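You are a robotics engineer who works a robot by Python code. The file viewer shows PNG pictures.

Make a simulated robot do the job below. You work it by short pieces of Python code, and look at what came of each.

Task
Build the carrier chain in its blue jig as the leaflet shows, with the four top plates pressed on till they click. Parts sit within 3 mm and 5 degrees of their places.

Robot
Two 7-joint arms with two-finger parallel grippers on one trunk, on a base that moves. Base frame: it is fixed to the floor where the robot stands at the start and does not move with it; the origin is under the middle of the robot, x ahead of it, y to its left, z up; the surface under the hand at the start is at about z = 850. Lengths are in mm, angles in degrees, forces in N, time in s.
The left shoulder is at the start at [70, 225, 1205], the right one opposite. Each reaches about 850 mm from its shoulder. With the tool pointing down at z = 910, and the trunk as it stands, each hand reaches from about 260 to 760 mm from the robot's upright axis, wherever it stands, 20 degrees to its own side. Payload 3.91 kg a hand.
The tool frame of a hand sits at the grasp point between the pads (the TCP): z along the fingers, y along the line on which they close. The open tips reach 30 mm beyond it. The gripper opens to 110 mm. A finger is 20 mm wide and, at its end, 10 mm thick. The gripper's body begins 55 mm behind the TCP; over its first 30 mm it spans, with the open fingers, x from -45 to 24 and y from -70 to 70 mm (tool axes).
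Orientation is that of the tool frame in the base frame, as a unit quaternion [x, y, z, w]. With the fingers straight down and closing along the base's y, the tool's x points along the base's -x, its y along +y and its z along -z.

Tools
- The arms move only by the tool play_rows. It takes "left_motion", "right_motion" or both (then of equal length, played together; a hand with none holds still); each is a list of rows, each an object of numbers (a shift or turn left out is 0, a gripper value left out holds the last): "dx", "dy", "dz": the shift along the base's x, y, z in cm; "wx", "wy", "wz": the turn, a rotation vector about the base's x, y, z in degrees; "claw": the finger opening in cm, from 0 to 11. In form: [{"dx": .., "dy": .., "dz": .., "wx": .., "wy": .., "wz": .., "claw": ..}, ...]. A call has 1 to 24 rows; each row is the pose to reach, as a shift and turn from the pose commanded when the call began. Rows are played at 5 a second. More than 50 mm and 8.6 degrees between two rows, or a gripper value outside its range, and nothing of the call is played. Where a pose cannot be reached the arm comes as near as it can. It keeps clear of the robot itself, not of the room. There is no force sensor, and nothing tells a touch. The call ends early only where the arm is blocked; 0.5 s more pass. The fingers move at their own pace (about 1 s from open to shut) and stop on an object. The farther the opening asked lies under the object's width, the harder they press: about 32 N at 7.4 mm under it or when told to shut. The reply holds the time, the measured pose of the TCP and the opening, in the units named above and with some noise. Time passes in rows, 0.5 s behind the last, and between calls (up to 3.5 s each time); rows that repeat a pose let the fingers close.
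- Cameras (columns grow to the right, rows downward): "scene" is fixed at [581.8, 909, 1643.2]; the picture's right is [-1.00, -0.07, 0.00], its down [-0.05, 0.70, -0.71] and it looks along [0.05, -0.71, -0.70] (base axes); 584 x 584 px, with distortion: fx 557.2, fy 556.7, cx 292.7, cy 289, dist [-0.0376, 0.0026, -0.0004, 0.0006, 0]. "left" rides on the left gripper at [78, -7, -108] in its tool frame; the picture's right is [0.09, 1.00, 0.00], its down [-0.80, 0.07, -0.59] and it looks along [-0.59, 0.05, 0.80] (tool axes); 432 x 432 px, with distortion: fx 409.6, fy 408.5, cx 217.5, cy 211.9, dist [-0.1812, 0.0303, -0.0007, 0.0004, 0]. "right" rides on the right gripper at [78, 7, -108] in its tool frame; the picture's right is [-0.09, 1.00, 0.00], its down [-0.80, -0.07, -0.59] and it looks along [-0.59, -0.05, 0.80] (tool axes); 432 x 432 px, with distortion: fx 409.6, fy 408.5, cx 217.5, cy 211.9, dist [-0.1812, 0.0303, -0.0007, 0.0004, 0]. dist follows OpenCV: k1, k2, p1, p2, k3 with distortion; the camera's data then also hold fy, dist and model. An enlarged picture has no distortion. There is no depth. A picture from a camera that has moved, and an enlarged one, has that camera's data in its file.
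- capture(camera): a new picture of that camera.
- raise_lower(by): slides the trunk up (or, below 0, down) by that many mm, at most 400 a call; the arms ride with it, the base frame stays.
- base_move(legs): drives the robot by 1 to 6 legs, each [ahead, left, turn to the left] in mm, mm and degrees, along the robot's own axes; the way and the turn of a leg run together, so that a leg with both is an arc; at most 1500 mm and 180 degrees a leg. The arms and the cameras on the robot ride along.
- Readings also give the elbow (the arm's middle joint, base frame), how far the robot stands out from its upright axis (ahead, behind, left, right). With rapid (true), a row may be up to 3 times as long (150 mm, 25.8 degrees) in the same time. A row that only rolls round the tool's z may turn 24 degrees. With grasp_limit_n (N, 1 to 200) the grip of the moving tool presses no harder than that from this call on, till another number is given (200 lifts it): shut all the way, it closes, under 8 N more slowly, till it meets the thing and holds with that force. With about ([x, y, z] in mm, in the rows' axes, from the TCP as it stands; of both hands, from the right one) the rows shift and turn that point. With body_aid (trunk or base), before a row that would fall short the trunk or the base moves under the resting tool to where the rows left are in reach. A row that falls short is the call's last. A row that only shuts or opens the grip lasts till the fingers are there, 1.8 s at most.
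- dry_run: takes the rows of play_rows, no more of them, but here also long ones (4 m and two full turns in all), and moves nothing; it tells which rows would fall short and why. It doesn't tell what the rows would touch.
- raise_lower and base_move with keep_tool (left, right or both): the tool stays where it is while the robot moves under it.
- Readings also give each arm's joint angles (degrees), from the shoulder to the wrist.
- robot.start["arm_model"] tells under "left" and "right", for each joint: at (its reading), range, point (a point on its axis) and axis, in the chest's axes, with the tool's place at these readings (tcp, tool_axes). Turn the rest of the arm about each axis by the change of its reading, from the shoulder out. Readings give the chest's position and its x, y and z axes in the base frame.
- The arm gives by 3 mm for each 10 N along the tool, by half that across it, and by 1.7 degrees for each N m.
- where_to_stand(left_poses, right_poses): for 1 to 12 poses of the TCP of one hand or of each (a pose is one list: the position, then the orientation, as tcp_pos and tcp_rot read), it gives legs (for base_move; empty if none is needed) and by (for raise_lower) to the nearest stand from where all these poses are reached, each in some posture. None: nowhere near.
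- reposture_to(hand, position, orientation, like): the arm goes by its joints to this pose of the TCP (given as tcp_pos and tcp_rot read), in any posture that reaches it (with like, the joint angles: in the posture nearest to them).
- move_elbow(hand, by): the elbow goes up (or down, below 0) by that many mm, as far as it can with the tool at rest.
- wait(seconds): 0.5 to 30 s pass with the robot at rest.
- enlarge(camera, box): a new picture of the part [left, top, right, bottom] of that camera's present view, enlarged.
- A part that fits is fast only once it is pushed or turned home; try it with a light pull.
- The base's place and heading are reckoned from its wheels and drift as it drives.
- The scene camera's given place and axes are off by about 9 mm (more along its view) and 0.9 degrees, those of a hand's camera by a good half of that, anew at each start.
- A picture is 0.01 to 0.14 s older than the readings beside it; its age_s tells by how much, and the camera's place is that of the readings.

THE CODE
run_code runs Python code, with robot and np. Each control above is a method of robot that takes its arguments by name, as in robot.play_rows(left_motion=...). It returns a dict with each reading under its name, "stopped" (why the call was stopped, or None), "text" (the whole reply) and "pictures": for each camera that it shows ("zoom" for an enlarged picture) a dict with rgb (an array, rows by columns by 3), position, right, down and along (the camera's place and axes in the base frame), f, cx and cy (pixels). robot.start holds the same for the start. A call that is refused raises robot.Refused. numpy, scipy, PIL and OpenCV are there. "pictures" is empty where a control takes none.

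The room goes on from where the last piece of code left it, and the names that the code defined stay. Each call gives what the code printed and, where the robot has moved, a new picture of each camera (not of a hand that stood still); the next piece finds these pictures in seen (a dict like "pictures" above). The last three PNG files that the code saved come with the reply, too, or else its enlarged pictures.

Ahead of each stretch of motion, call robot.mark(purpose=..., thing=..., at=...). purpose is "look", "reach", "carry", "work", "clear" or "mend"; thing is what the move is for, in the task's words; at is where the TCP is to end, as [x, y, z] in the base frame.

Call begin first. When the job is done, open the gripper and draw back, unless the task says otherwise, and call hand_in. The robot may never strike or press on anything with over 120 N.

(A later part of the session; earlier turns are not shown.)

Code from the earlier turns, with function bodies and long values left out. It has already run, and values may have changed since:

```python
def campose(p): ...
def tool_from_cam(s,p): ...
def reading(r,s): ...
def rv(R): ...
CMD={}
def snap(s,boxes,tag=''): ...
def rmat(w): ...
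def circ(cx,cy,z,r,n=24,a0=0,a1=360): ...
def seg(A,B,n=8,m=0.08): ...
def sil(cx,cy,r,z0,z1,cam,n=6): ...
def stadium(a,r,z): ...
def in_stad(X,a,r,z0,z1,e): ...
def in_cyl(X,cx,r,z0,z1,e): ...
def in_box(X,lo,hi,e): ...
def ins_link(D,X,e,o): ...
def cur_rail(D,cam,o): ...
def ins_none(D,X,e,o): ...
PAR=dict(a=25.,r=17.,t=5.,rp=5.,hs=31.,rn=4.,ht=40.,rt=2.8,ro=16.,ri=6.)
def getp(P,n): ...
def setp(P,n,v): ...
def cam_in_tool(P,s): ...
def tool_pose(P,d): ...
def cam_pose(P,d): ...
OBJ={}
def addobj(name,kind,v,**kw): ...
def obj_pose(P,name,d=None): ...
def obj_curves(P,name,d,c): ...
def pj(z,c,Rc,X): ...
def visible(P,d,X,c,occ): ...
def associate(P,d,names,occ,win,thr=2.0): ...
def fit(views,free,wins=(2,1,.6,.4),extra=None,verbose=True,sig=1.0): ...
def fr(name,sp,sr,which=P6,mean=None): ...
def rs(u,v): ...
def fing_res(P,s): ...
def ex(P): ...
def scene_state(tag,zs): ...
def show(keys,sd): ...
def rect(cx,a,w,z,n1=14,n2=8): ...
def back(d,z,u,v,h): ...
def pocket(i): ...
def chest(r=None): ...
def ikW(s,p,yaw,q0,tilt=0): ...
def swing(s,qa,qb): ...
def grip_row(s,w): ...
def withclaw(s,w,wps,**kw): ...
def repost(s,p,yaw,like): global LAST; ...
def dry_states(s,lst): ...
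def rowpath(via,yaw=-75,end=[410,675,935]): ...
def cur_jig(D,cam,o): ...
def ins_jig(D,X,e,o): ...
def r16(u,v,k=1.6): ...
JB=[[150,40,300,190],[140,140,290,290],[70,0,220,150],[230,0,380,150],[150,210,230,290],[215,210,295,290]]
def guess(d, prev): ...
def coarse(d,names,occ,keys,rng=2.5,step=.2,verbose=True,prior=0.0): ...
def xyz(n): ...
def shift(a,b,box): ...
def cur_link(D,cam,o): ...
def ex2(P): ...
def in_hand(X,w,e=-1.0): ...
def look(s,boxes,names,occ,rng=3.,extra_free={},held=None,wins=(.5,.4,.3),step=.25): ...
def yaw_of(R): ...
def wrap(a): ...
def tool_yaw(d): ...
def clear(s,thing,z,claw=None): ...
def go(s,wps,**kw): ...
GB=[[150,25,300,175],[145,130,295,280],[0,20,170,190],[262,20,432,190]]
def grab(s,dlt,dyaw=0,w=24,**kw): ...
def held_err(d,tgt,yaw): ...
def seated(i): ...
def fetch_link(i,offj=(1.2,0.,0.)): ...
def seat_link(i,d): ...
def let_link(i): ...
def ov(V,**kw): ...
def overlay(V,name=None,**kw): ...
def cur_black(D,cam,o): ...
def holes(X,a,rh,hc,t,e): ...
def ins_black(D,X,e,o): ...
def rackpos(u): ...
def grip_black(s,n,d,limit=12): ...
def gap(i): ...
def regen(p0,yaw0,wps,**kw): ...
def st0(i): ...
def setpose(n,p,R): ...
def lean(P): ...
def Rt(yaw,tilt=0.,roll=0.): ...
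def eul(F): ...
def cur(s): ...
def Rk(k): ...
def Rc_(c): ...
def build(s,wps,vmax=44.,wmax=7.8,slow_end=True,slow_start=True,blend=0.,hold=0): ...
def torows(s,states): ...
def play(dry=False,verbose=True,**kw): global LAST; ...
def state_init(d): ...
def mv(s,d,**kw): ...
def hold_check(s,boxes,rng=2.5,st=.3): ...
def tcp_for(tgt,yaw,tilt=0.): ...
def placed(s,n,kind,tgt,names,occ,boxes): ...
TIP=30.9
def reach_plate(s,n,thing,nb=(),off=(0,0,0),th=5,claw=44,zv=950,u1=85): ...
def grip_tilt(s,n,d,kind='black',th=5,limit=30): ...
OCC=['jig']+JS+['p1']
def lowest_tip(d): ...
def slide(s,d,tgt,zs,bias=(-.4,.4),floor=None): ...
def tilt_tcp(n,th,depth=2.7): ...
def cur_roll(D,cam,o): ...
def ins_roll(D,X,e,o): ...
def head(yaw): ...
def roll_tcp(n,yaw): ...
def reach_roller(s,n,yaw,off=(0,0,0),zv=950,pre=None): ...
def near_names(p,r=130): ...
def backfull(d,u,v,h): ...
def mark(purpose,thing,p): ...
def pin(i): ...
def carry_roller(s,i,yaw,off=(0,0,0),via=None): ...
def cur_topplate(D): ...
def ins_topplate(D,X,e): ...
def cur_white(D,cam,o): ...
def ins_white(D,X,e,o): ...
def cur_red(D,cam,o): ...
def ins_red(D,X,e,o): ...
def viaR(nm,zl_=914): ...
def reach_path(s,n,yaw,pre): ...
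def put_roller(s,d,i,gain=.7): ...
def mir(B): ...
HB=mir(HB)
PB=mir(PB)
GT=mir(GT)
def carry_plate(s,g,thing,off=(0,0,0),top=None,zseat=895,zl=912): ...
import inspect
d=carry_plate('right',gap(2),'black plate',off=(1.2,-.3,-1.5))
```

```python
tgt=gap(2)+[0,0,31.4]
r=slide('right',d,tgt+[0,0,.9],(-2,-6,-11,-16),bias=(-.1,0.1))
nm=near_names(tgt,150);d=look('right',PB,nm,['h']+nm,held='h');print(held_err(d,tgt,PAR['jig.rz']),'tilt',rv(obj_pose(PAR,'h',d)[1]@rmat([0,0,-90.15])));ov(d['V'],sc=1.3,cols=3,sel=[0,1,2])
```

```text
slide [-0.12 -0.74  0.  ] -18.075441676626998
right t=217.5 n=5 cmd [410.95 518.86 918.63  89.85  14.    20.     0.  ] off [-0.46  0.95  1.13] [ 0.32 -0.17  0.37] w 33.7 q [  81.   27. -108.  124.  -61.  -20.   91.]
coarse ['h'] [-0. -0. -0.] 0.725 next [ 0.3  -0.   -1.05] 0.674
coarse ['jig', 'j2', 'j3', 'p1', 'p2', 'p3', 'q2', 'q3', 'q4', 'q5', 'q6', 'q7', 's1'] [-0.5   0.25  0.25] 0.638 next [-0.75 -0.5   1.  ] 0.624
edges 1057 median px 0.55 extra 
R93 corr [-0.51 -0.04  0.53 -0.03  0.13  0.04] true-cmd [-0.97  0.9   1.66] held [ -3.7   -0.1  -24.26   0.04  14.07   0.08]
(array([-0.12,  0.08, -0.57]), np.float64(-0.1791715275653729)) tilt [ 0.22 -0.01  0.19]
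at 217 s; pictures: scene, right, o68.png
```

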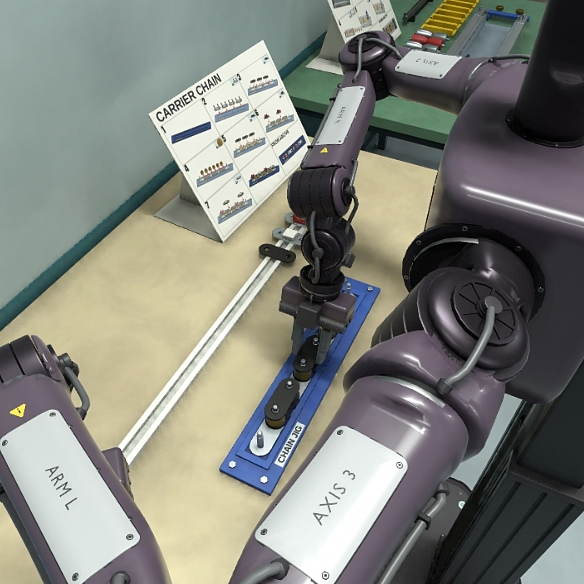

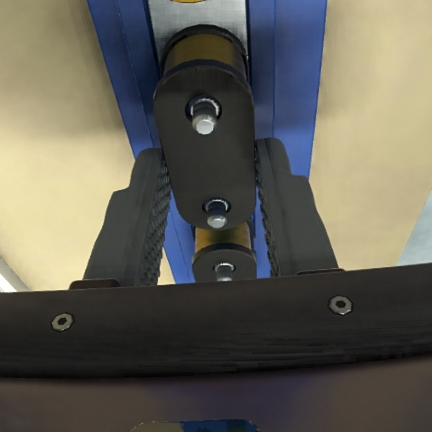

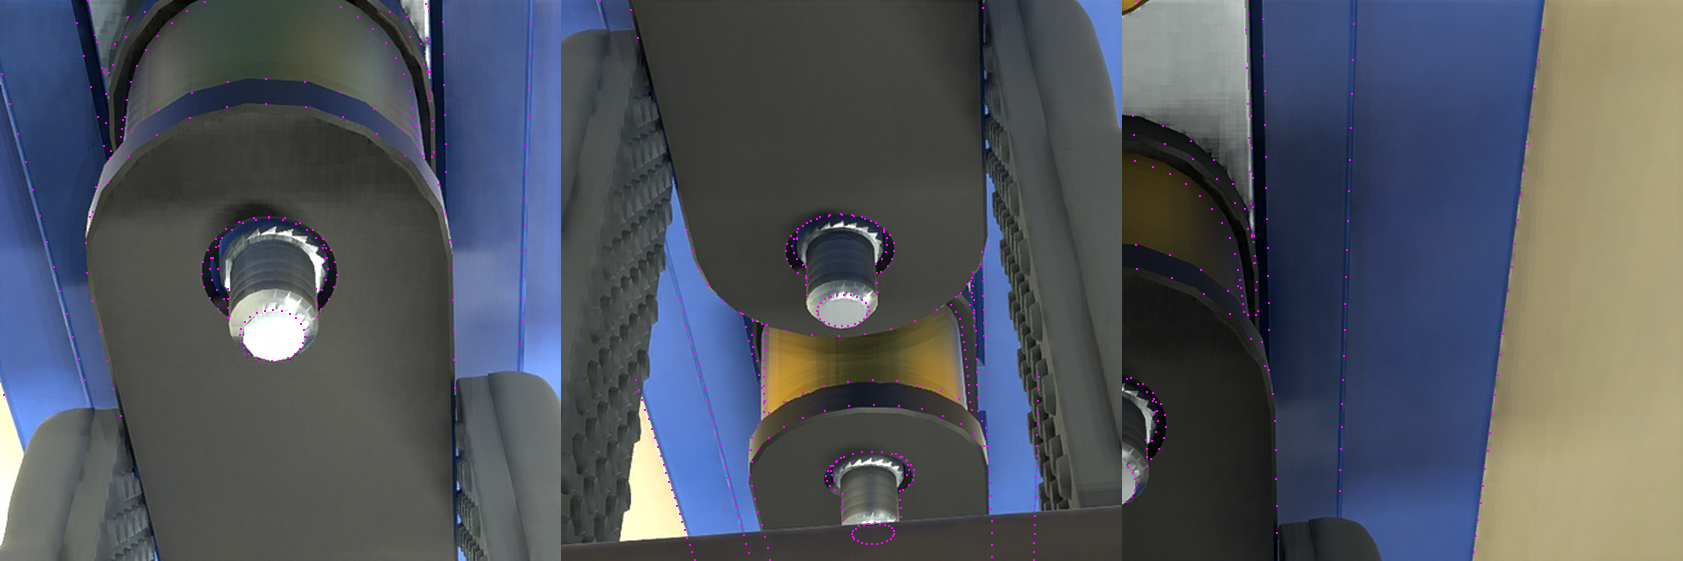

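```python
mark('clear','black plate',[*CMD['right']['p'][:2],948])
r=play(right=[grip_row('right',44)])
d=placed('right','s2','black',tgt,nm,nm,PB);OCC.append('s2')
r=clear('right','black plate',948)
d=reach_plate('right','b6','black plate',['t1'],off=(-1.3,-.7,-.5))
```

```text
right t=218.2 n=1 cmd [410.95 518.86 918.63  89.85  14.    44.     0.  ] off [-1.84  0.82  0.19] [-0.26 -0.27  0.35] w 43.6 q [  81.   26. -108.  124.  -62.  -20.   92.]
coarse ['jig', 'j2', 'j3', 'p1', 'p2', 'p3', 'q2', 'q3', 'q4', 'q5', 'q6', 'q7', 's1'] [ 0.   -1.    0.75] 0.645 next [ 0.   -1.75  1.5 ] 0.623
edges 796 median px 0.63 extra 
R94 corr [ 0.11 -1.21  0.94 -0.02  0.11  0.02] true-cmd [-1.73 -0.4   1.12]
coarse ['s2'] [ 0.15 -0.   -0.3 ] 0.742 next [ 0.15  0.45 -1.2 ] 0.701
edges 333 median px 0.21 extra 
seat s2 [ 0.11 -0.1  -0.21] [ 0.01  0.17 90.21]
right t=218.9 n=1 cmd [410.95 518.86 948.    89.85  14.    44.     0.  ] off [-0.09  0.24  1.68] [-0.21 -0.33  0.31] w 43.6 q [  85.   26. -105.  127.  -64.  -16.   96.]
right t=222.1 n=14 cmd [588.53 291.55 899.91   0.16  14.    44.     0.  ] off [-0.69 -1.3   1.22] [-0.04  0.34  0.18] w 43.6 q [  80.   55. -104.  107.  -61.  -23.  138.]
coarse ['b6', 't1', 'rail'] [ 2.    0.   -0.25] 0.62 next [1.25 0.   0.75] 0.582
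edges 535 median px 0.26 extra 
R95 corr [ 2.12 -0.15 -0.24  0.08 -0.01 -0.09] true-cmd [ 1.43 -1.45  0.98]
at 222 s; pictures: scene, right, o69.png, o70.png
```

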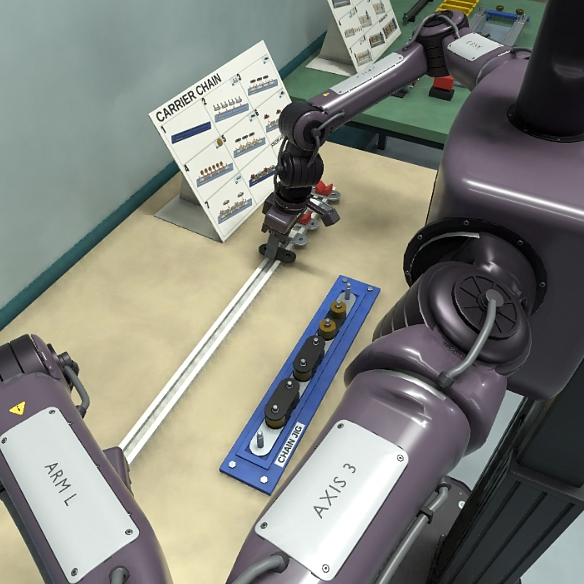

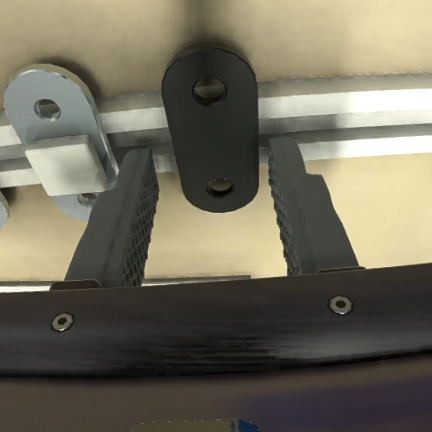

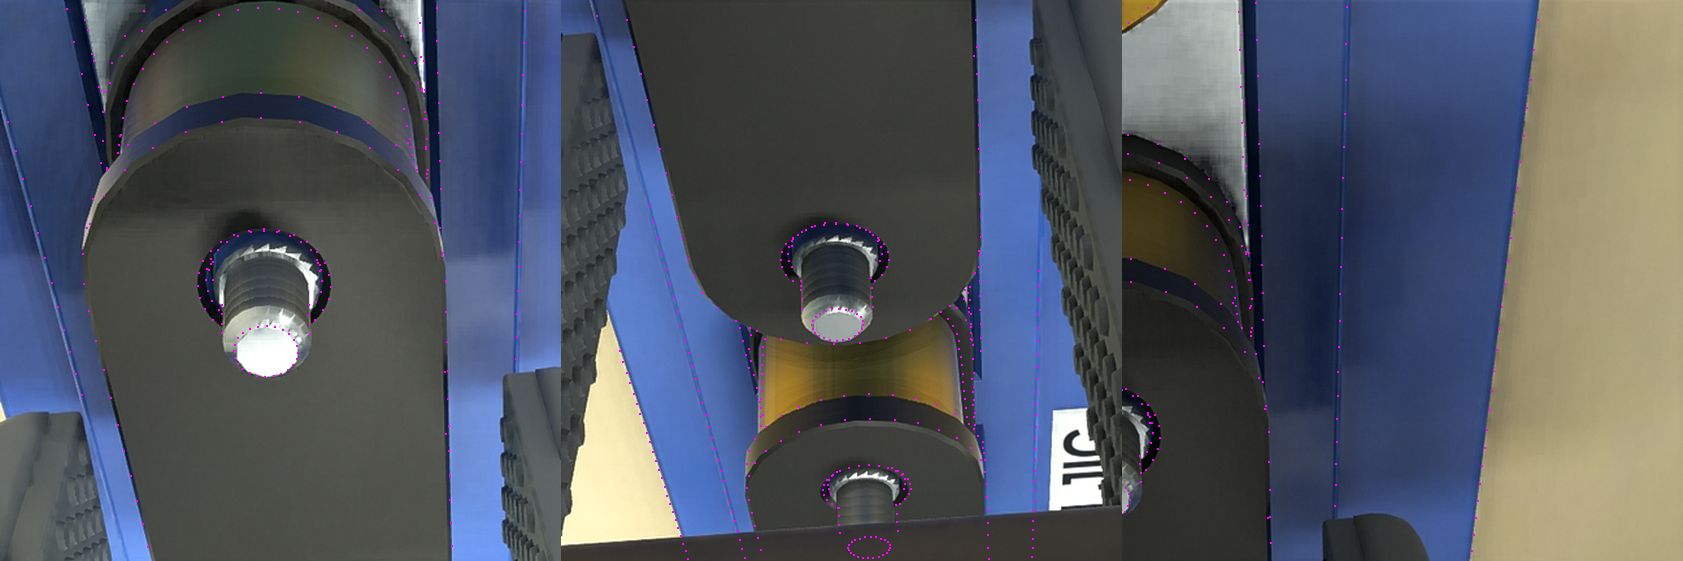

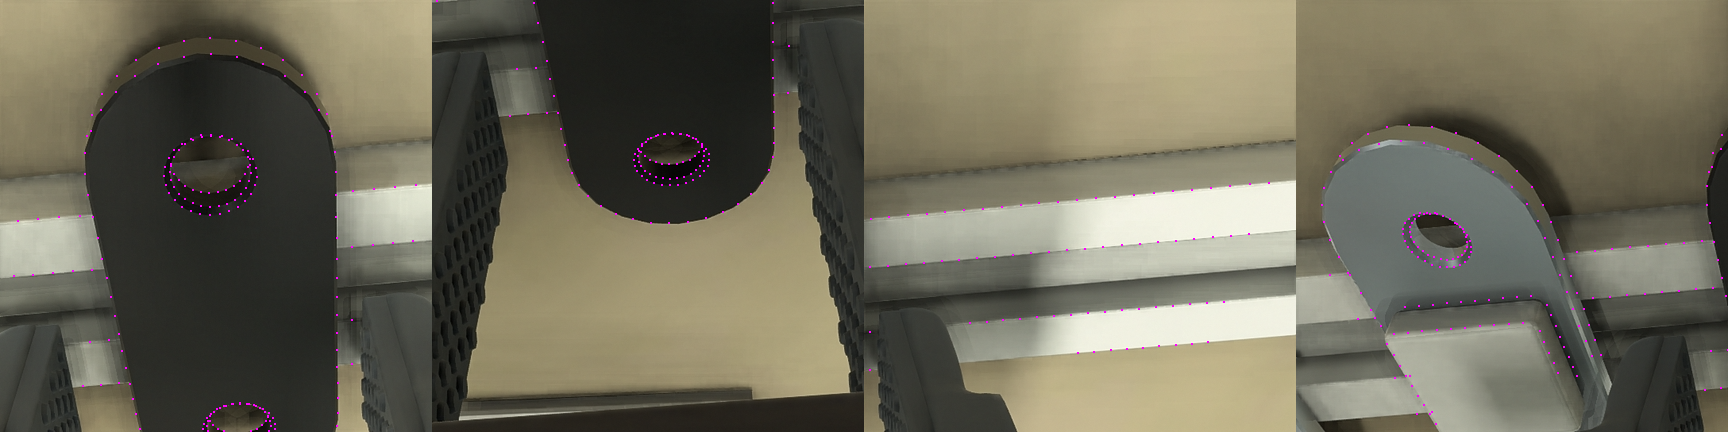

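```python
d=grip_tilt('right','b6',d)
```

```text
grasp step [  0.01   2.1  -10.18] -0.11362737622795294
right t=223.4 n=4 cmd [588.55 293.65 889.73   0.05  14.    20.     0.  ] off [-0.46 -1.1   0.27] [-0.07  0.4   0.27] w 33.6 q [  78.   54. -104.  106.  -59.  -24.  137.]
expected [ -4.21   0.   -24.2 ]
coarse ['h'] [ 0.9 -0.1  0.5] 0.608 next [ 0.3 -0.1  1.5] 0.552
edges 197 median px 0.22 extra 
held [ -3.3   -0.09 -23.77  -0.    13.77  -0.08]
at 223 s; pictures: scene, right, o71.png
```

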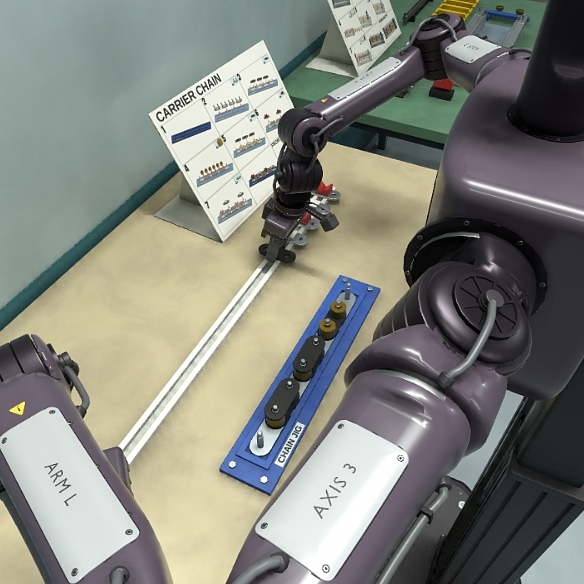

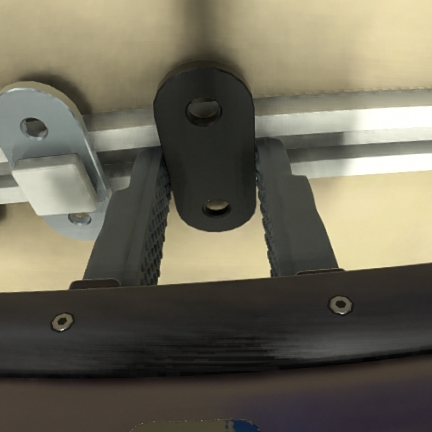

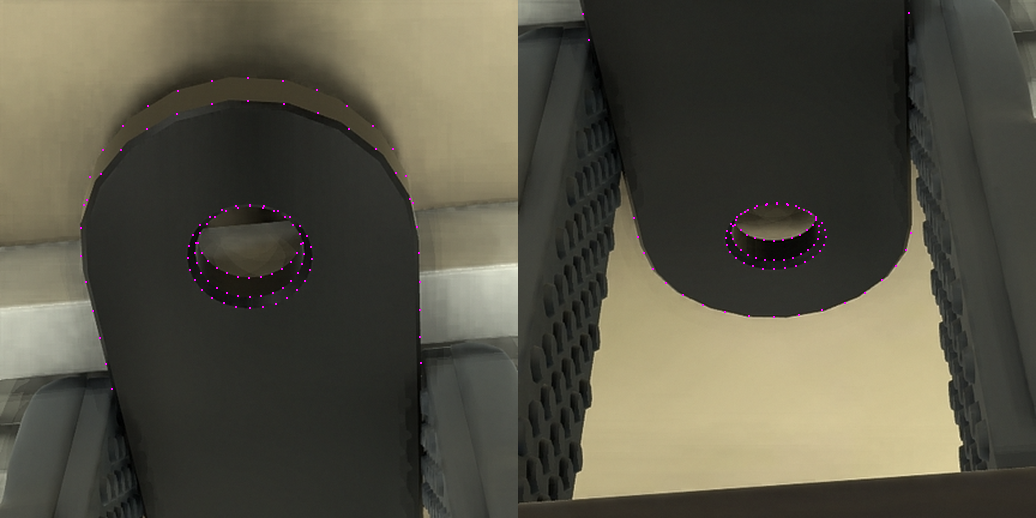

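```python
d=carry_plate('right',gap(3),'black plate',off=(1.0,-.8,-1.8))
```

```text
right t=226.7 n=15 cmd [411.16 418.89 935.76  90.15  14.    20.     0.  ] off [-1.24  2.13  0.83] [-0.14 -0.06  0.19] w 33.6 q [  84.   50. -110.  134.  -60.  -17.   77.]
coarse ['h'] [-0. -0. -0.] 0.712 next [-0.45 -0.    0.9 ] 0.665
coarse ['jig', 'j3', 'j4', 'p2', 'p3', 'q4', 'q5', 'q6', 'q7', 's2'] [0.  0.  0.5] 0.614 next [ 0.   -0.75  1.25] 0.607
edges 1132 median px 0.48 extra 
R97 corr [ 0.01  0.1   0.32  0.06 -0.03  0.07] true-cmd [-1.23  2.23  1.15] held [ -3.28  -0.09 -23.83  -0.    13.71  -0.06]
(array([  0.21,  -1.43, -49.1 ]), np.float64(-0.18957016356492318)) tilt [ 0.21 -0.09  0.2 ]
at 227 s; pictures: scene, right, o72.png
```

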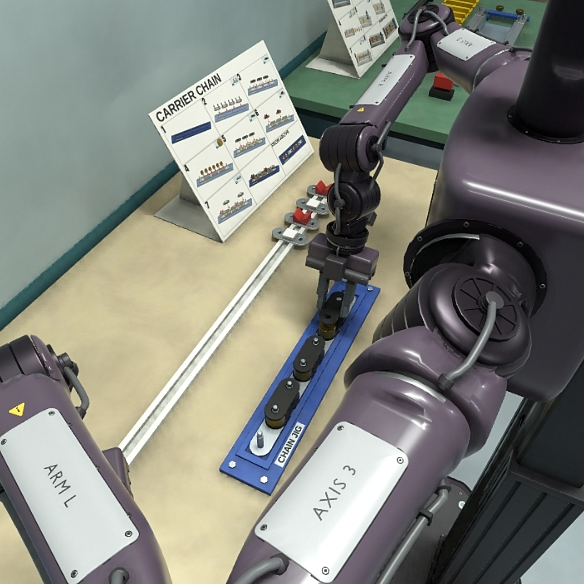

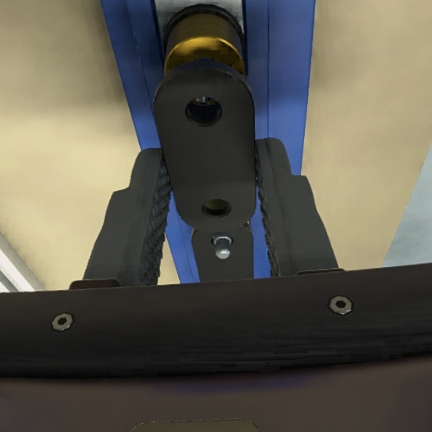

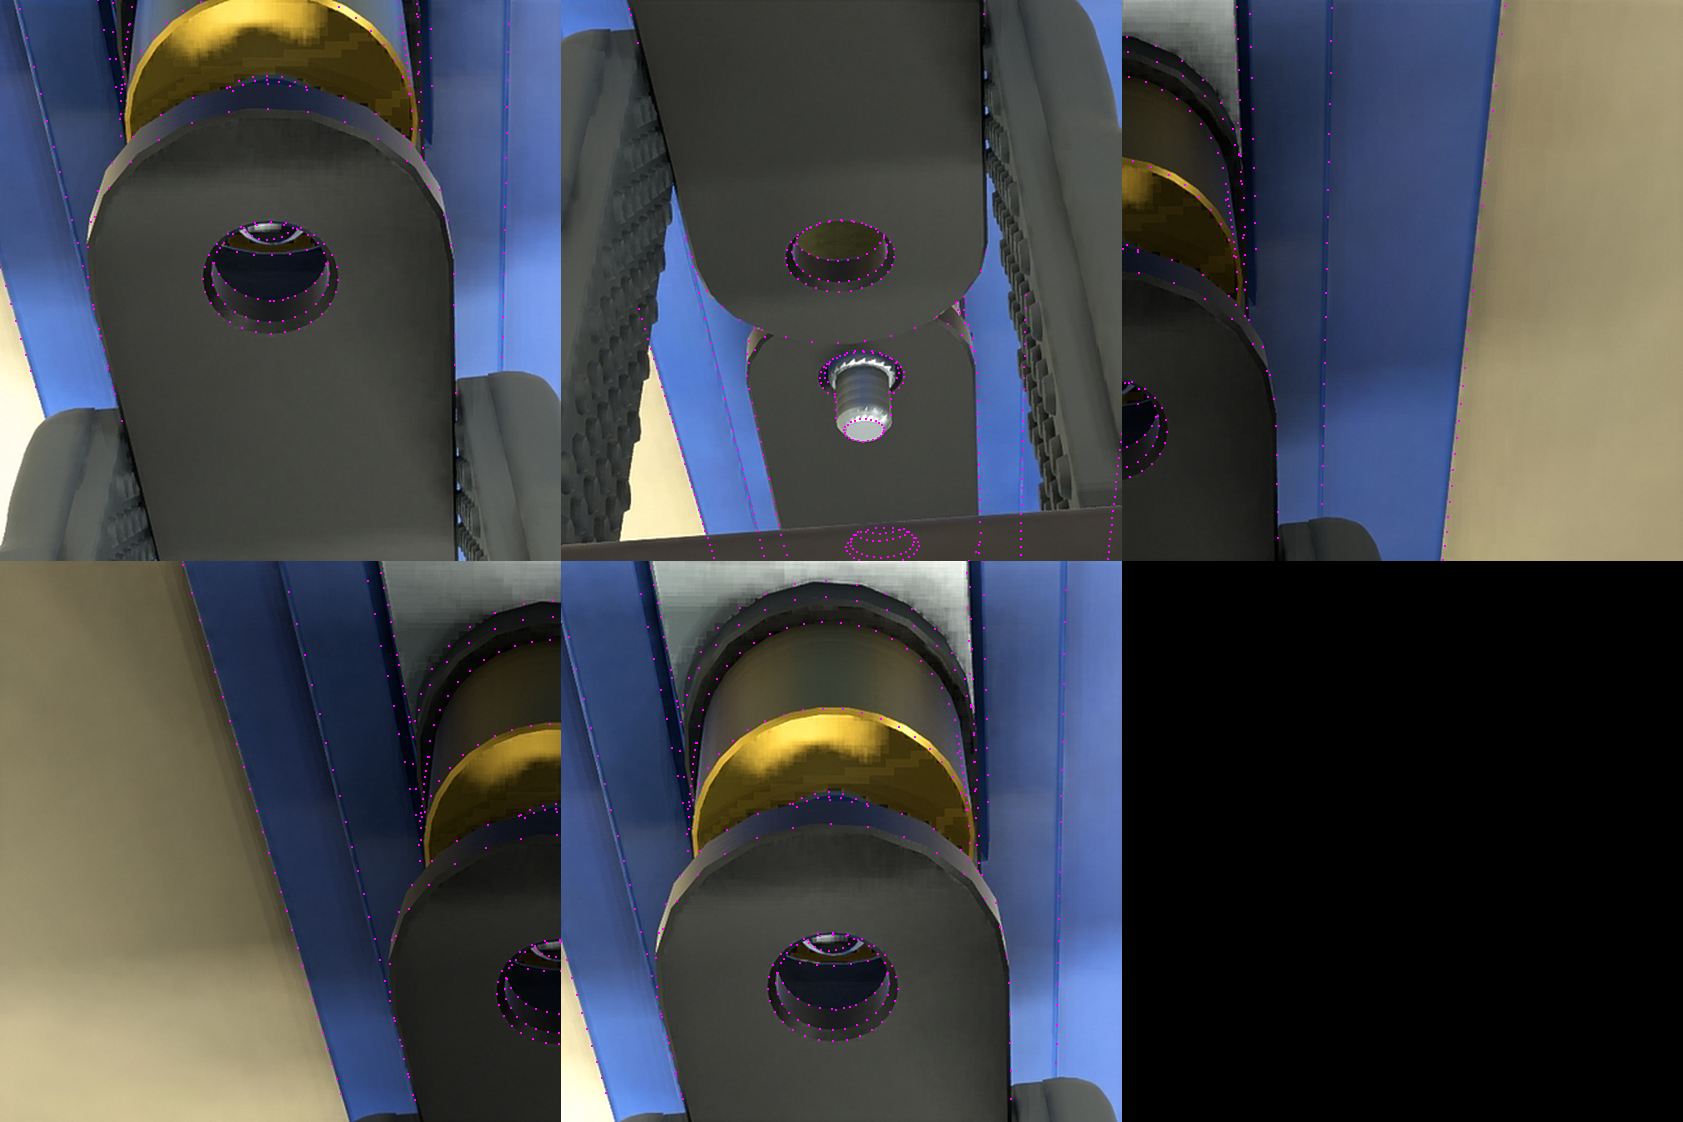

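```python
tgt=gap(3)+[0,0,31.4]
r=slide('right',d,tgt+[0,0,.7],(-1.5,-4,-8,-12),bias=(-.15,0.3))
nm=near_names(tgt,150);d=look('right',PB,nm,['h']+nm,held='h');print(held_err(d,tgt,PAR['jig.rz']),'tilt',rv(obj_pose(PAR,'h',d)[1]@rmat([0,0,-90.15])));ov(d['V'],sc=1.3,cols=3,sel=[0,1,2])
```

```text
slide [ 0.06 -1.13  0.  ] -16.79682764353088
right t=228.1 n=5 cmd [411.22 417.76 918.97  89.96  14.    20.     0.  ] off [-1.36  1.69  0.18] [0.06 0.04 0.39] w 33.6 q [  82.   50. -111.  132.  -58.  -19.   74.]
coarse ['h'] [-0. -0. -0.] 0.737 next [ 0.3  -0.   -1.05] 0.687
coarse ['jig', 'j3', 'j4', 'p2', 'p3', 'q4', 'q5', 'q6', 'q7', 's2'] [0.25 0.25 0.5 ] 0.635 next [ 0.   -0.5   1.25] 0.629
edges 1021 median px 0.45 extra 
R98 corr [0.38 0.22 0.67 0.04 0.03 0.07] true-cmd [-0.98  1.91  0.85] held [ -3.26  -0.08 -23.85   0.01  13.66  -0.05]
(array([-0.02, -0.08, -0.58]), np.float64(-0.204166217843067)) tilt [0.44 0.07 0.22]
at 228 s; pictures: scene, right, o73.png
```

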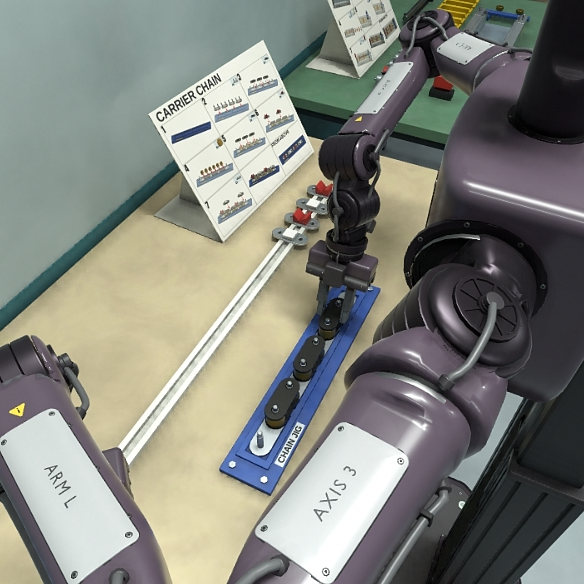

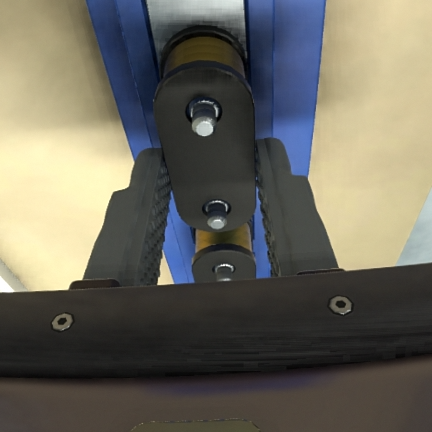

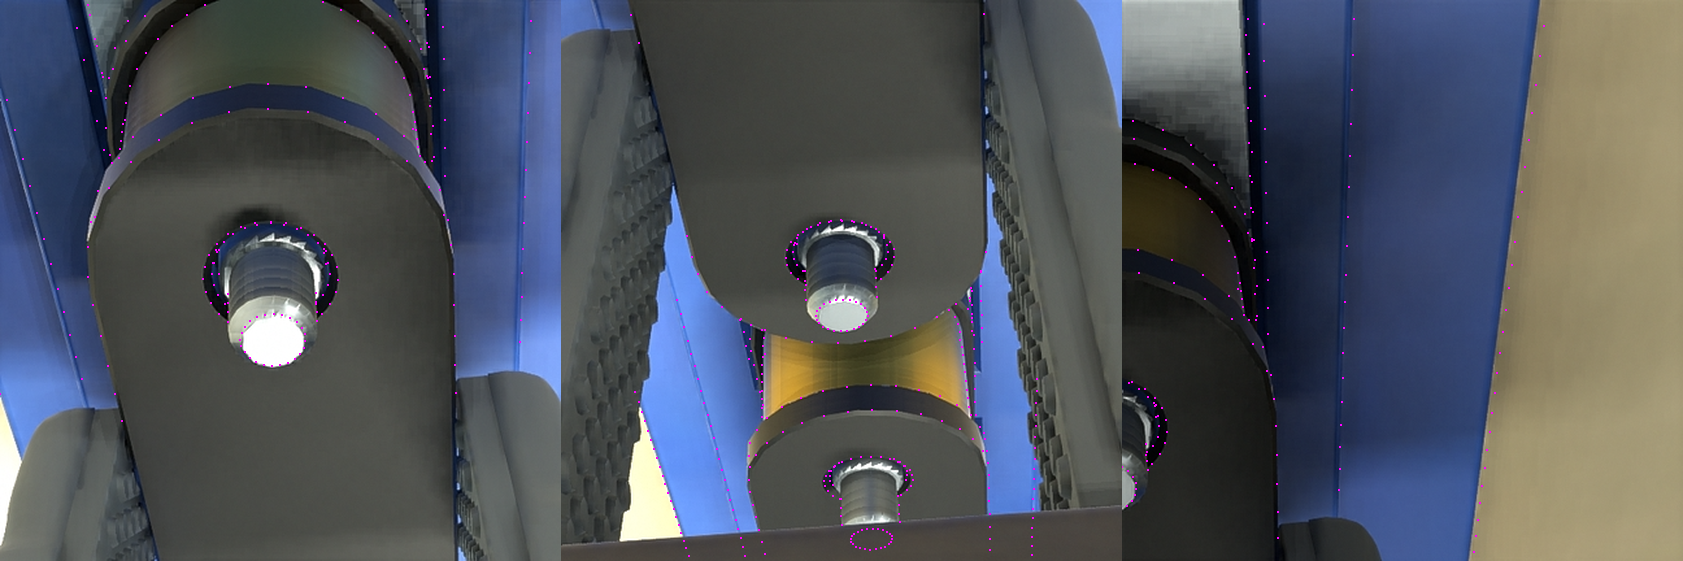

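```python
mark('clear','black plate',[*CMD['right']['p'][:2],948])
r=play(right=[grip_row('right',44)])
d=placed('right','s3','black',tgt,nm,nm,PB);OCC.append('s3')
from PIL import Image
a=robot.enlarge(camera='scene',box=[265,172,355,262])['pictures']['zoom']['rgb']
b=robot.enlarge(camera='scene',box=[150,40,320,240])['pictures']['zoom']['rgb']
Image.fromarray(a).resize((a.shape[1]*2,a.shape[0]*2),Image.LANCZOS).save('za.png');Image.fromarray(b).resize((b.shape[1]*2,b.shape[0]*2),Image.LANCZOS).save('zb.png')
print(GB,GT,PB,HB,JB)
```

```text
right t=228.9 n=1 cmd [411.22 417.76 918.97  89.96  14.    44.     0.  ] off [-0.1   0.16  0.74] [-0.01  0.11  0.28] w 43.2 q [  82.   50. -111.  132.  -58.  -19.   74.]
coarse ['jig', 'j3', 'j4', 'p2', 'p3', 'q4', 'q5', 'q6', 'q7', 's2'] [-0.5  1.  -0.5] 0.635 next [-0.5   0.25  0.25] 0.628
edges 723 median px 0.57 extra 
R99 corr [-0.33  1.03 -0.42  0.04  0.04  0.09] true-cmd [-0.42  1.19  0.31]
coarse ['s3'] [-0.    0.3  -0.75] 0.743 next [-0.   -0.3   0.15] 0.717
edges 329 median px 0.2 extra 
seat s3 [ 0.02  0.26 -0.68] [ 0.15  0.04 90.27]
[[150, 25, 300, 175], [145, 130, 295, 280], [0, 20, 170, 190], [262, 20, 432, 190]] [[132, 30, 292, 190], [132, 130, 292, 290], [262, 20, 432, 190], [0, 20, 170, 190]] [[132, 40, 282, 190], [142, 140, 292, 290], [212, 0, 362, 150], [52, 0, 202, 150], [132, 0, 282, 150]] [[132, 40, 282, 190], [142, 140, 292, 290]] [[150, 40, 300, 190], [140, 140, 290, 290], [70, 0, 220, 150], [230, 0, 380, 150], [150, 210, 230, 290], [215, 210, 295, 290]]
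at 229 s; pictures: scene, right, o74.png, za.png, zb.png
```

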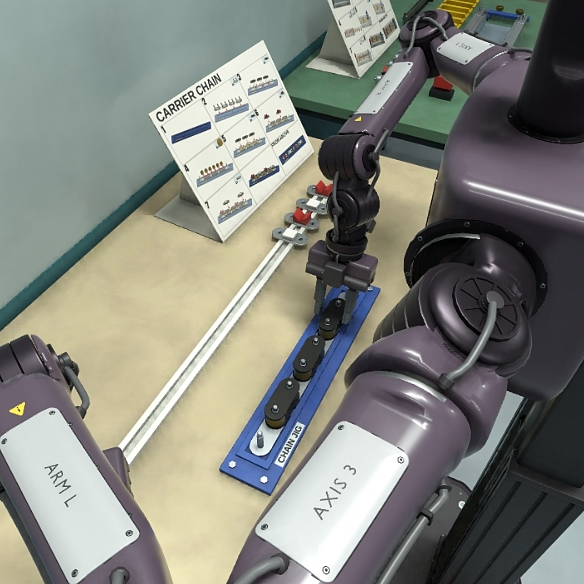

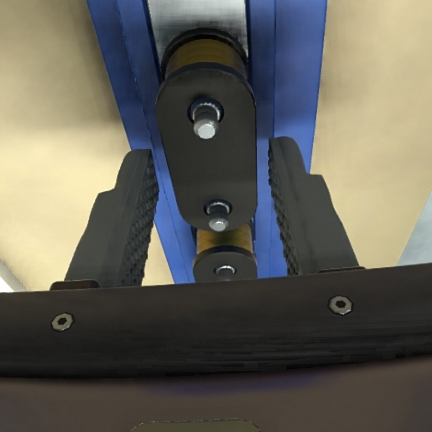

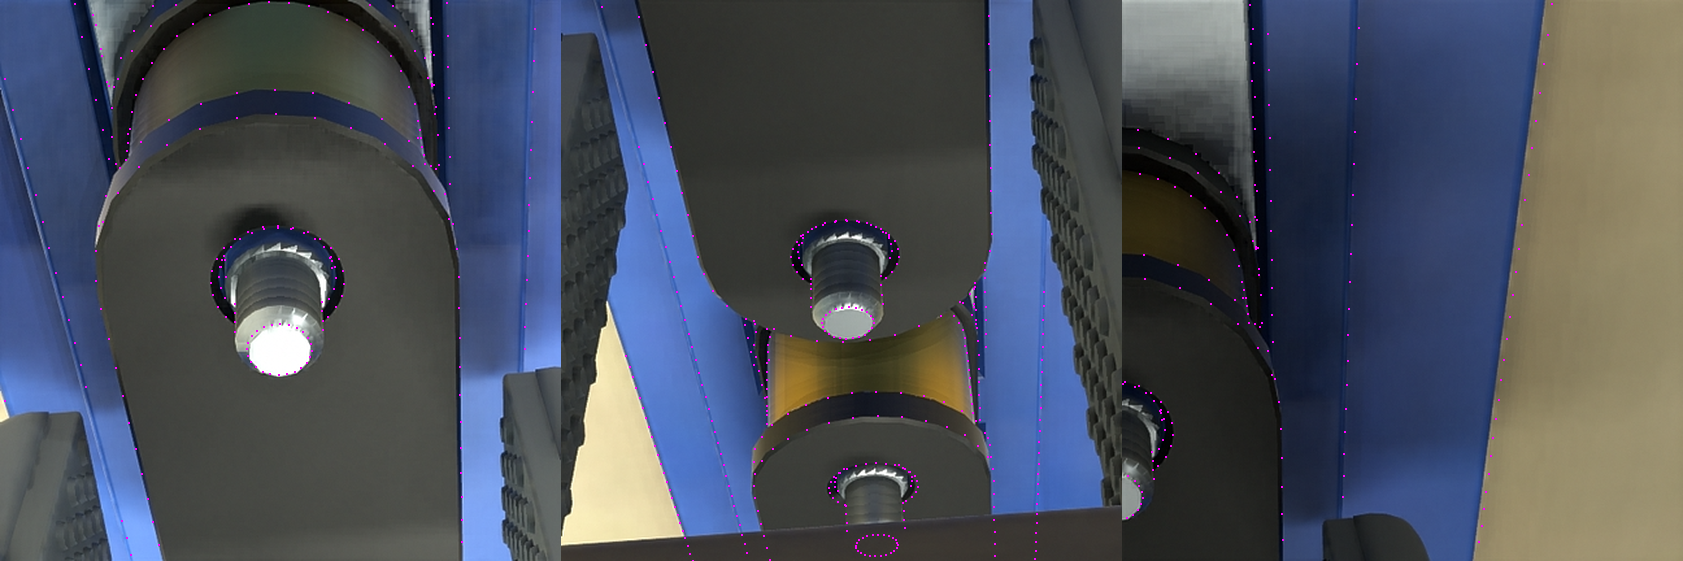

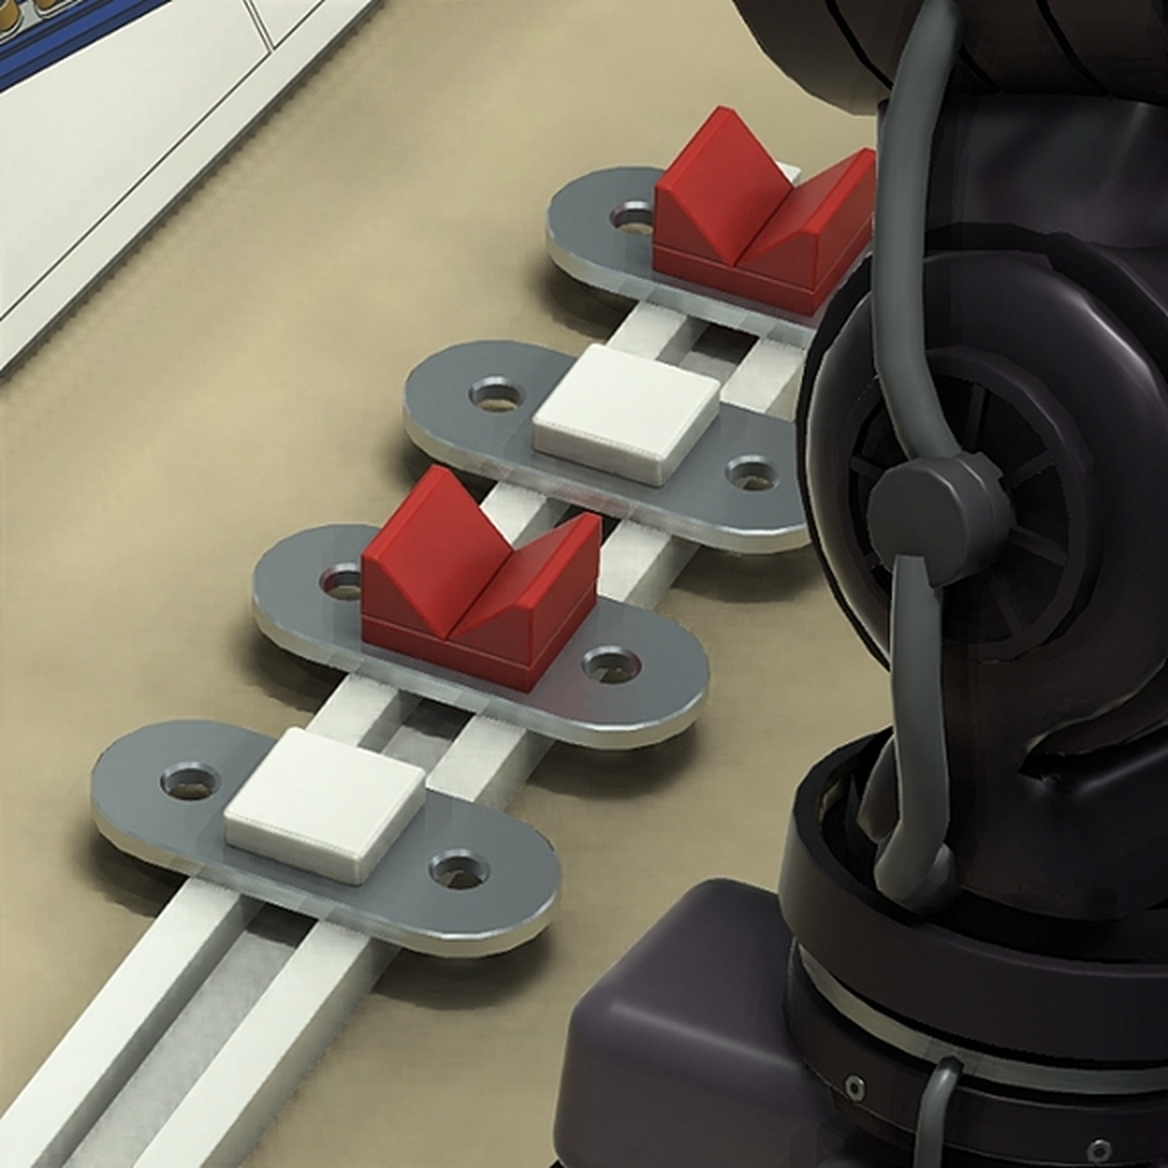

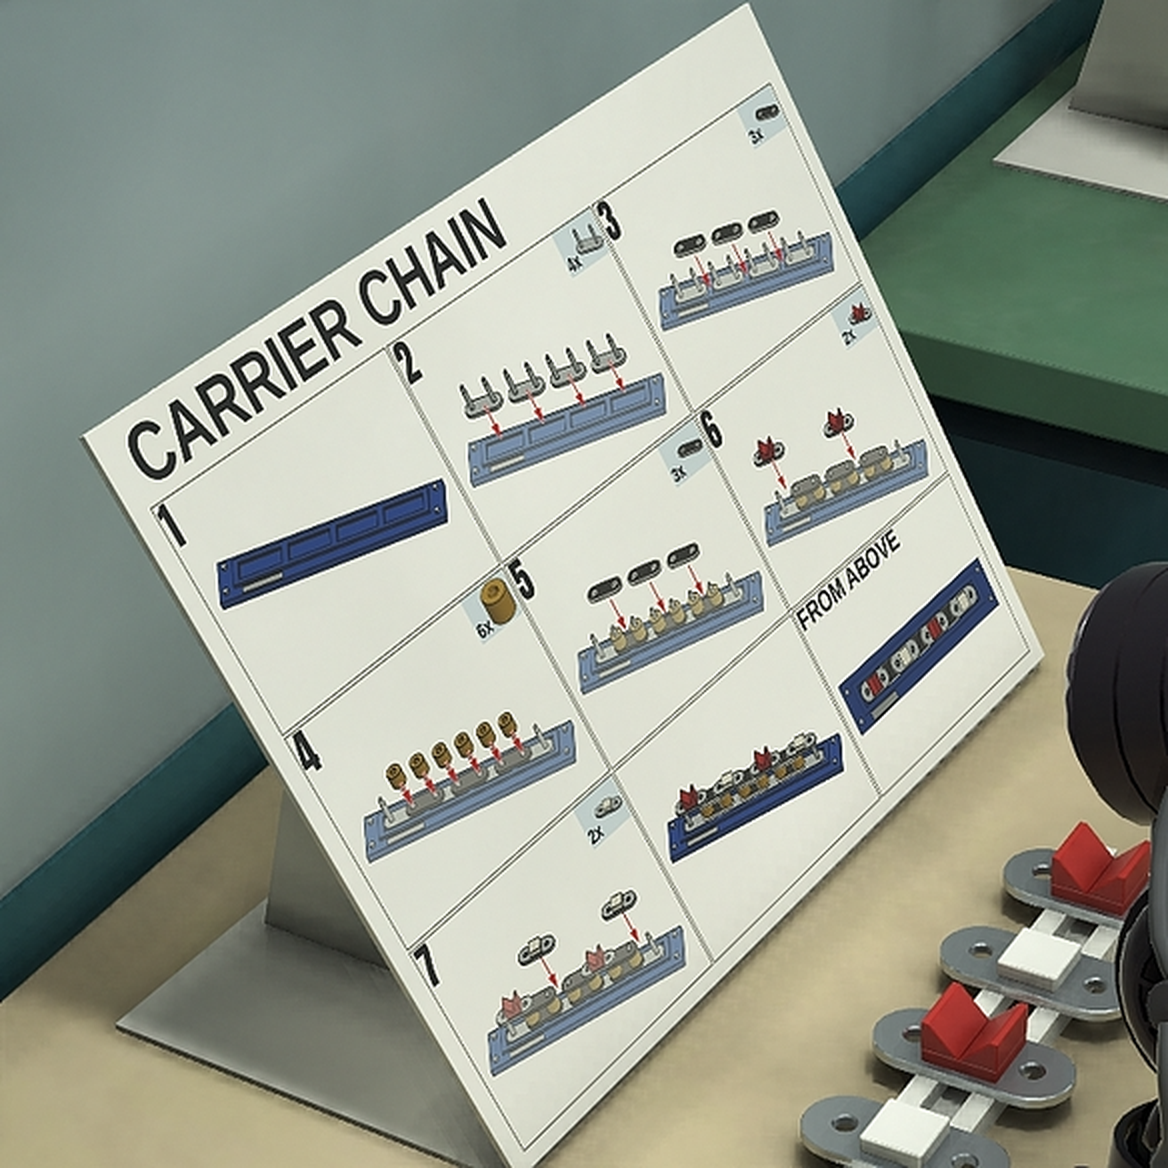

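```python
def K(p,yaw,tilt=0,claw=36):return np.array([*p,yaw,tilt,claw,0.])
c=CMD['right']['p']
P=[pocket(i) for i in (1,2,3,4)];print(P)
seq=[K([c[0],c[1],950],90,14),K([500,300,950],45,5),K([592,172,925],0),K([592,172,897],0),K([500,400,925],45),K([460,650,950],80),K([P[0][0],P[0][1],950],90.15),K([P[0][0],P[0][1],918],90.15),K([P[0][0],P[0][1],965],90.15),
 K([500,350,950],45),K([592.6,52,925],0),K([592.6,52,897],0),K([500,280,925],45),K([P[2][0],P[2][1],950],90.15),K([P[2][0],P[2][1],918],90.15),K([P[2][0],P[2][1],965],90.15),K([500,300,950],45),K([592,112,897],0),K([500,250,925],45),K([P[3][0],P[3][1],950],90.15),K([P[3][0],P[3][1],918],90.15),K([P[3][0],P[3][1],955],90.15)]
for n in (9,16,22):
    try:print(n,play(dry=True,right=seq[:n]))
    except Exception as e:print(n,e)
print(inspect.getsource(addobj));print(OBJ['t2']);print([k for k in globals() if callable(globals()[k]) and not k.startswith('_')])
```

```text
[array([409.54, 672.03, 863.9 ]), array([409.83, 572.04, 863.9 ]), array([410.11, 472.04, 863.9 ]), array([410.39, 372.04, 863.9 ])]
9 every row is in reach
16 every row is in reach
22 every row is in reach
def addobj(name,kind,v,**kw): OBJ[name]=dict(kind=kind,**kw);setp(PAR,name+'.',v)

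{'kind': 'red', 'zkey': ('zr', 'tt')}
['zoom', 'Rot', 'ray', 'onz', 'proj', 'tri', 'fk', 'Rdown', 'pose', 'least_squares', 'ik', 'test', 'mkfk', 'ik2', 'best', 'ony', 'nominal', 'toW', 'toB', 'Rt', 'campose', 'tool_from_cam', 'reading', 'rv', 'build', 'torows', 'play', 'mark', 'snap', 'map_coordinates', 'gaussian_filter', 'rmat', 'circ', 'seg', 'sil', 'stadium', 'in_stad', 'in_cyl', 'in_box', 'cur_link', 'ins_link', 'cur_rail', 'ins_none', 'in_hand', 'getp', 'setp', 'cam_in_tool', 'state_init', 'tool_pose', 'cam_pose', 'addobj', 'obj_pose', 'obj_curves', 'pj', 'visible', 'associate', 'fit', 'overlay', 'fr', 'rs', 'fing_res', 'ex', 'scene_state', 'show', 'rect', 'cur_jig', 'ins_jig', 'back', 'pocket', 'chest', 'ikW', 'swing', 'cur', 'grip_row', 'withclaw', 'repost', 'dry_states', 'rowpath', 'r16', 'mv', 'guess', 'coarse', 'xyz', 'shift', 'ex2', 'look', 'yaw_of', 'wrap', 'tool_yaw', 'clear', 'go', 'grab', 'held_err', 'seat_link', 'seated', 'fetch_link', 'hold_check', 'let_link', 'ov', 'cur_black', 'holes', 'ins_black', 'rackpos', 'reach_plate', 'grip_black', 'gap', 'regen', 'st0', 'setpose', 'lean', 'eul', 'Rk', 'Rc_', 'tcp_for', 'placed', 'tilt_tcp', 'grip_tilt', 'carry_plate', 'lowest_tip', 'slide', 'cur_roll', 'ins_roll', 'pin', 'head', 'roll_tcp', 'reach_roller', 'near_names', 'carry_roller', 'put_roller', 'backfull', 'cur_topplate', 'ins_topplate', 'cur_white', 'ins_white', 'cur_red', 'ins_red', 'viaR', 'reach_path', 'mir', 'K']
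at 229 s; pictures: scene
```

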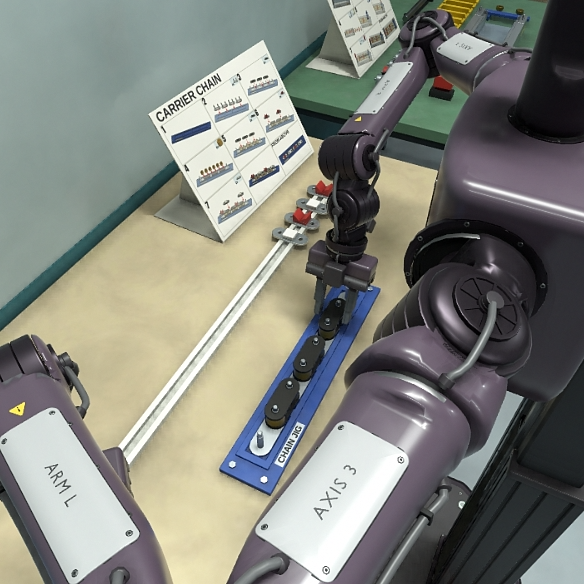

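```python
GBR=mir(GB);print(GBR)
def top_tcp(n,gapz=1.0):
    k,R=obj_pose(PAR,n);return k+[0,0,TIP+gapz]
def reach_top(n,thing,nb=(),off=(0,0,0),claw=38,zv=950,u1=85,zc=935):
    s='right';k,R=obj_pose(PAR,n);T=top_tcp(n);c=CMD[s]['p']
    mark('reach',thing,T)
    a=T+off;v=a[:2]-c[:2]
    go(s,[dict(p=[c[0]+.35*v[0],c[1]+.2*v[1],max(zv,c[2])],yaw=CMD[s]['yaw']*.8,tilt=CMD[s]['tilt']*.7,blend=30),dict(p=[a[0],a[1],zc],yaw=yaw_of(R),tilt=0,claw=claw,blend=14),dict(p=a+[0,0,9])])
    OBJ['rail'].update(u0=max(k[1]-85,30),u1=k[1]+u1)
    ns=[n]+list(nb)
    d=look(s,GBR,ns+['rail'],ns,extra_free=fr(n+'.',.5,.3,('x','y','rz')));ov(d['V'],sc=1,cols=4)
    return d
r=clear('right','black plate',948)
d=reach_top('t2','red top plate',['t1','t3'],off=(-1,.5,-.5))
print('to go',top_tcp('t2')-tool_pose(PAR,d)[0],wrap(PAR['t2.rz']-tool_yaw(d)),rv(tool_pose(PAR,d)[1]@Rt(0).T))
```

```text
[[132, 25, 282, 175], [137, 130, 287, 280], [262, 20, 432, 190], [0, 20, 170, 190]]
right t=229.6 n=1 cmd [411.22 417.76 948.    89.96  14.    44.     0.  ] off [-1.19  1.15  1.54] [0.   0.   0.27] w 43.2 q [  85.   51. -108.  136.  -62.  -15.   78.]
right t=233.1 n=14 cmd [591.08 172.57 906.61   0.22   0.    38.     0.  ] off [-1.84 -1.45  0.7 ] [-0.05  0.07 -0.07] w 38.5 q [  85.   61. -107.   92.  -69.   -3.  121.]
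coarse ['t2', 't1', 't3', 'rail'] [ 1.75 -1.    0.  ] 0.666 next [ 1.25 -1.    1.  ] 0.637
edges 650 median px 0.43 extra 
R100 corr [ 1.84 -0.92 -0.08 -0.05  0.    0.07] true-cmd [ 0.   -2.37  0.62]
to go [ 1.12  1.98 -9.12] 0.01911830570179518 [-0.09  0.07  0.22]
at 233 s; pictures: scene, right, o75.png
```

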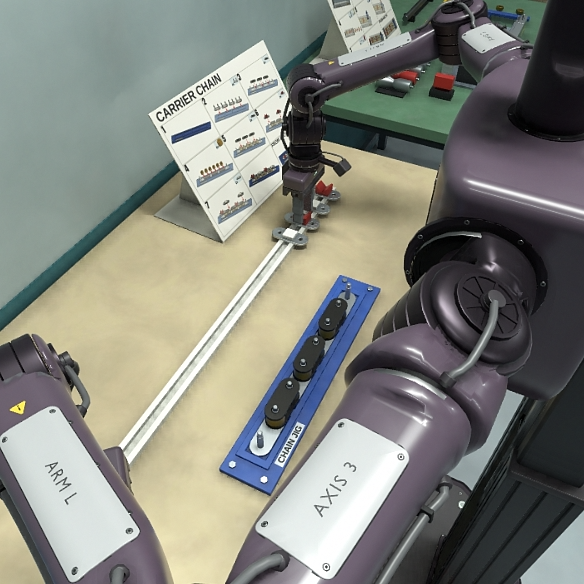

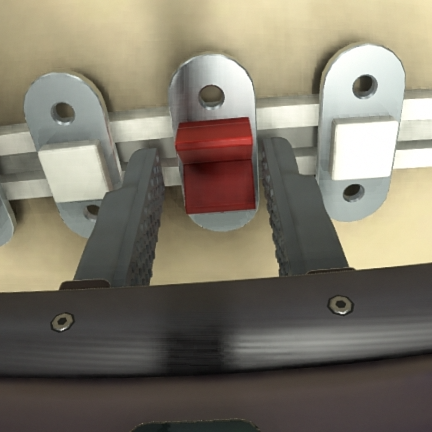

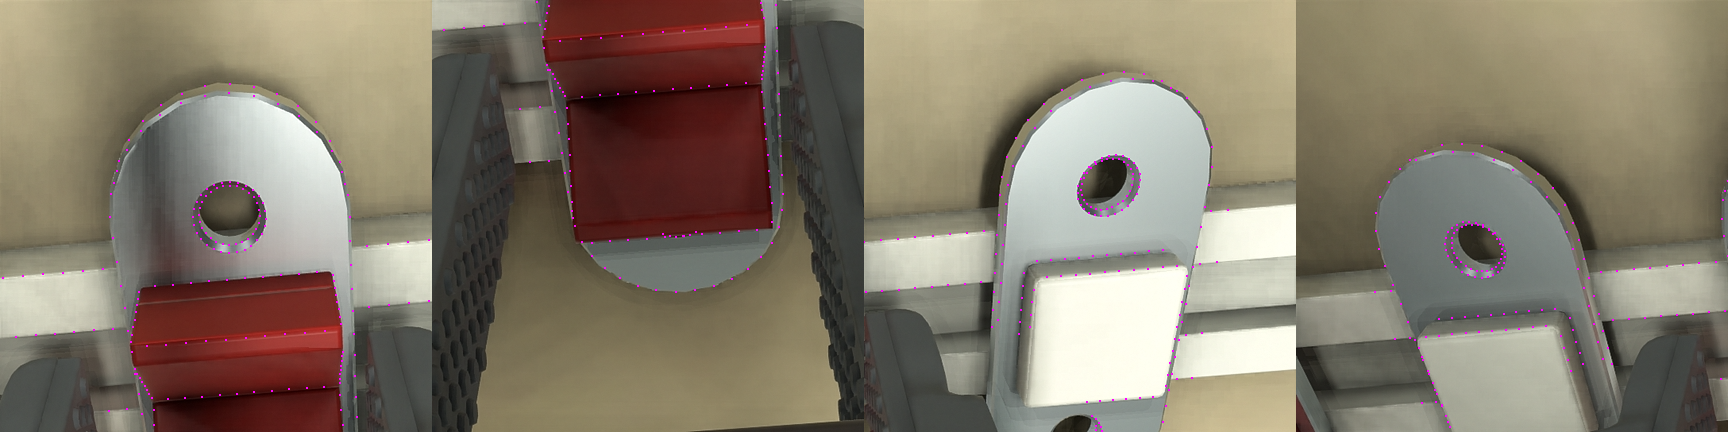

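```python
def grip_top(n,d,kind,wmid,gapz=1.0):
    s='right';k,R=obj_pose(PAR,n);T=top_tcp(n,gapz);e=T-tool_pose(PAR,d)[0];ey=wrap(PAR[n+'.rz']-tool_yaw(d));print('grasp step',e,ey)
    assert np.abs(e[:2]).max()<3.5 and -14<e[2]<-5
    e[:2]*=.85
    a=mv(s,e*[1,1,.5],yaw=ey,claw=wmid);b=mv(s,e,yaw=ey,claw=wmid);c=b.copy();c[5]=12
    play(right=[a,b,b,c],grasp_limit_n=200)
    addobj('h',kind,[0,0,-TIP-gapz,0,0,0],held=True)
    d=hold_check(s,HV);ov(d['V'],sc=1.2);return d
HV=[[132,35,282,185],[137,130,287,280]]
d=grip_top('t2',d,'red',34)
```

```text
grasp step [ 1.12  1.98 -9.12] 0.01911830570179518
right t=234.5 n=4 cmd [592.03 174.25 897.49   0.24   0.    12.     0.  ] off [-0.45 -0.26  0.81] [-0.19  0.17 -0.08] w 27.4 q [  84.   60. -107.   91.  -68.   -4.  121.]
coarse ['h'] [-0.9 -0.1  0.3] 0.671 next [-0.5 -0.1 -0.7] 0.638
edges 196 median px 0.5 extra 
held [ -0.92  -0.11 -31.52   0.21  -0.1   -0.01]
at 235 s; pictures: scene, right, o76.png
```

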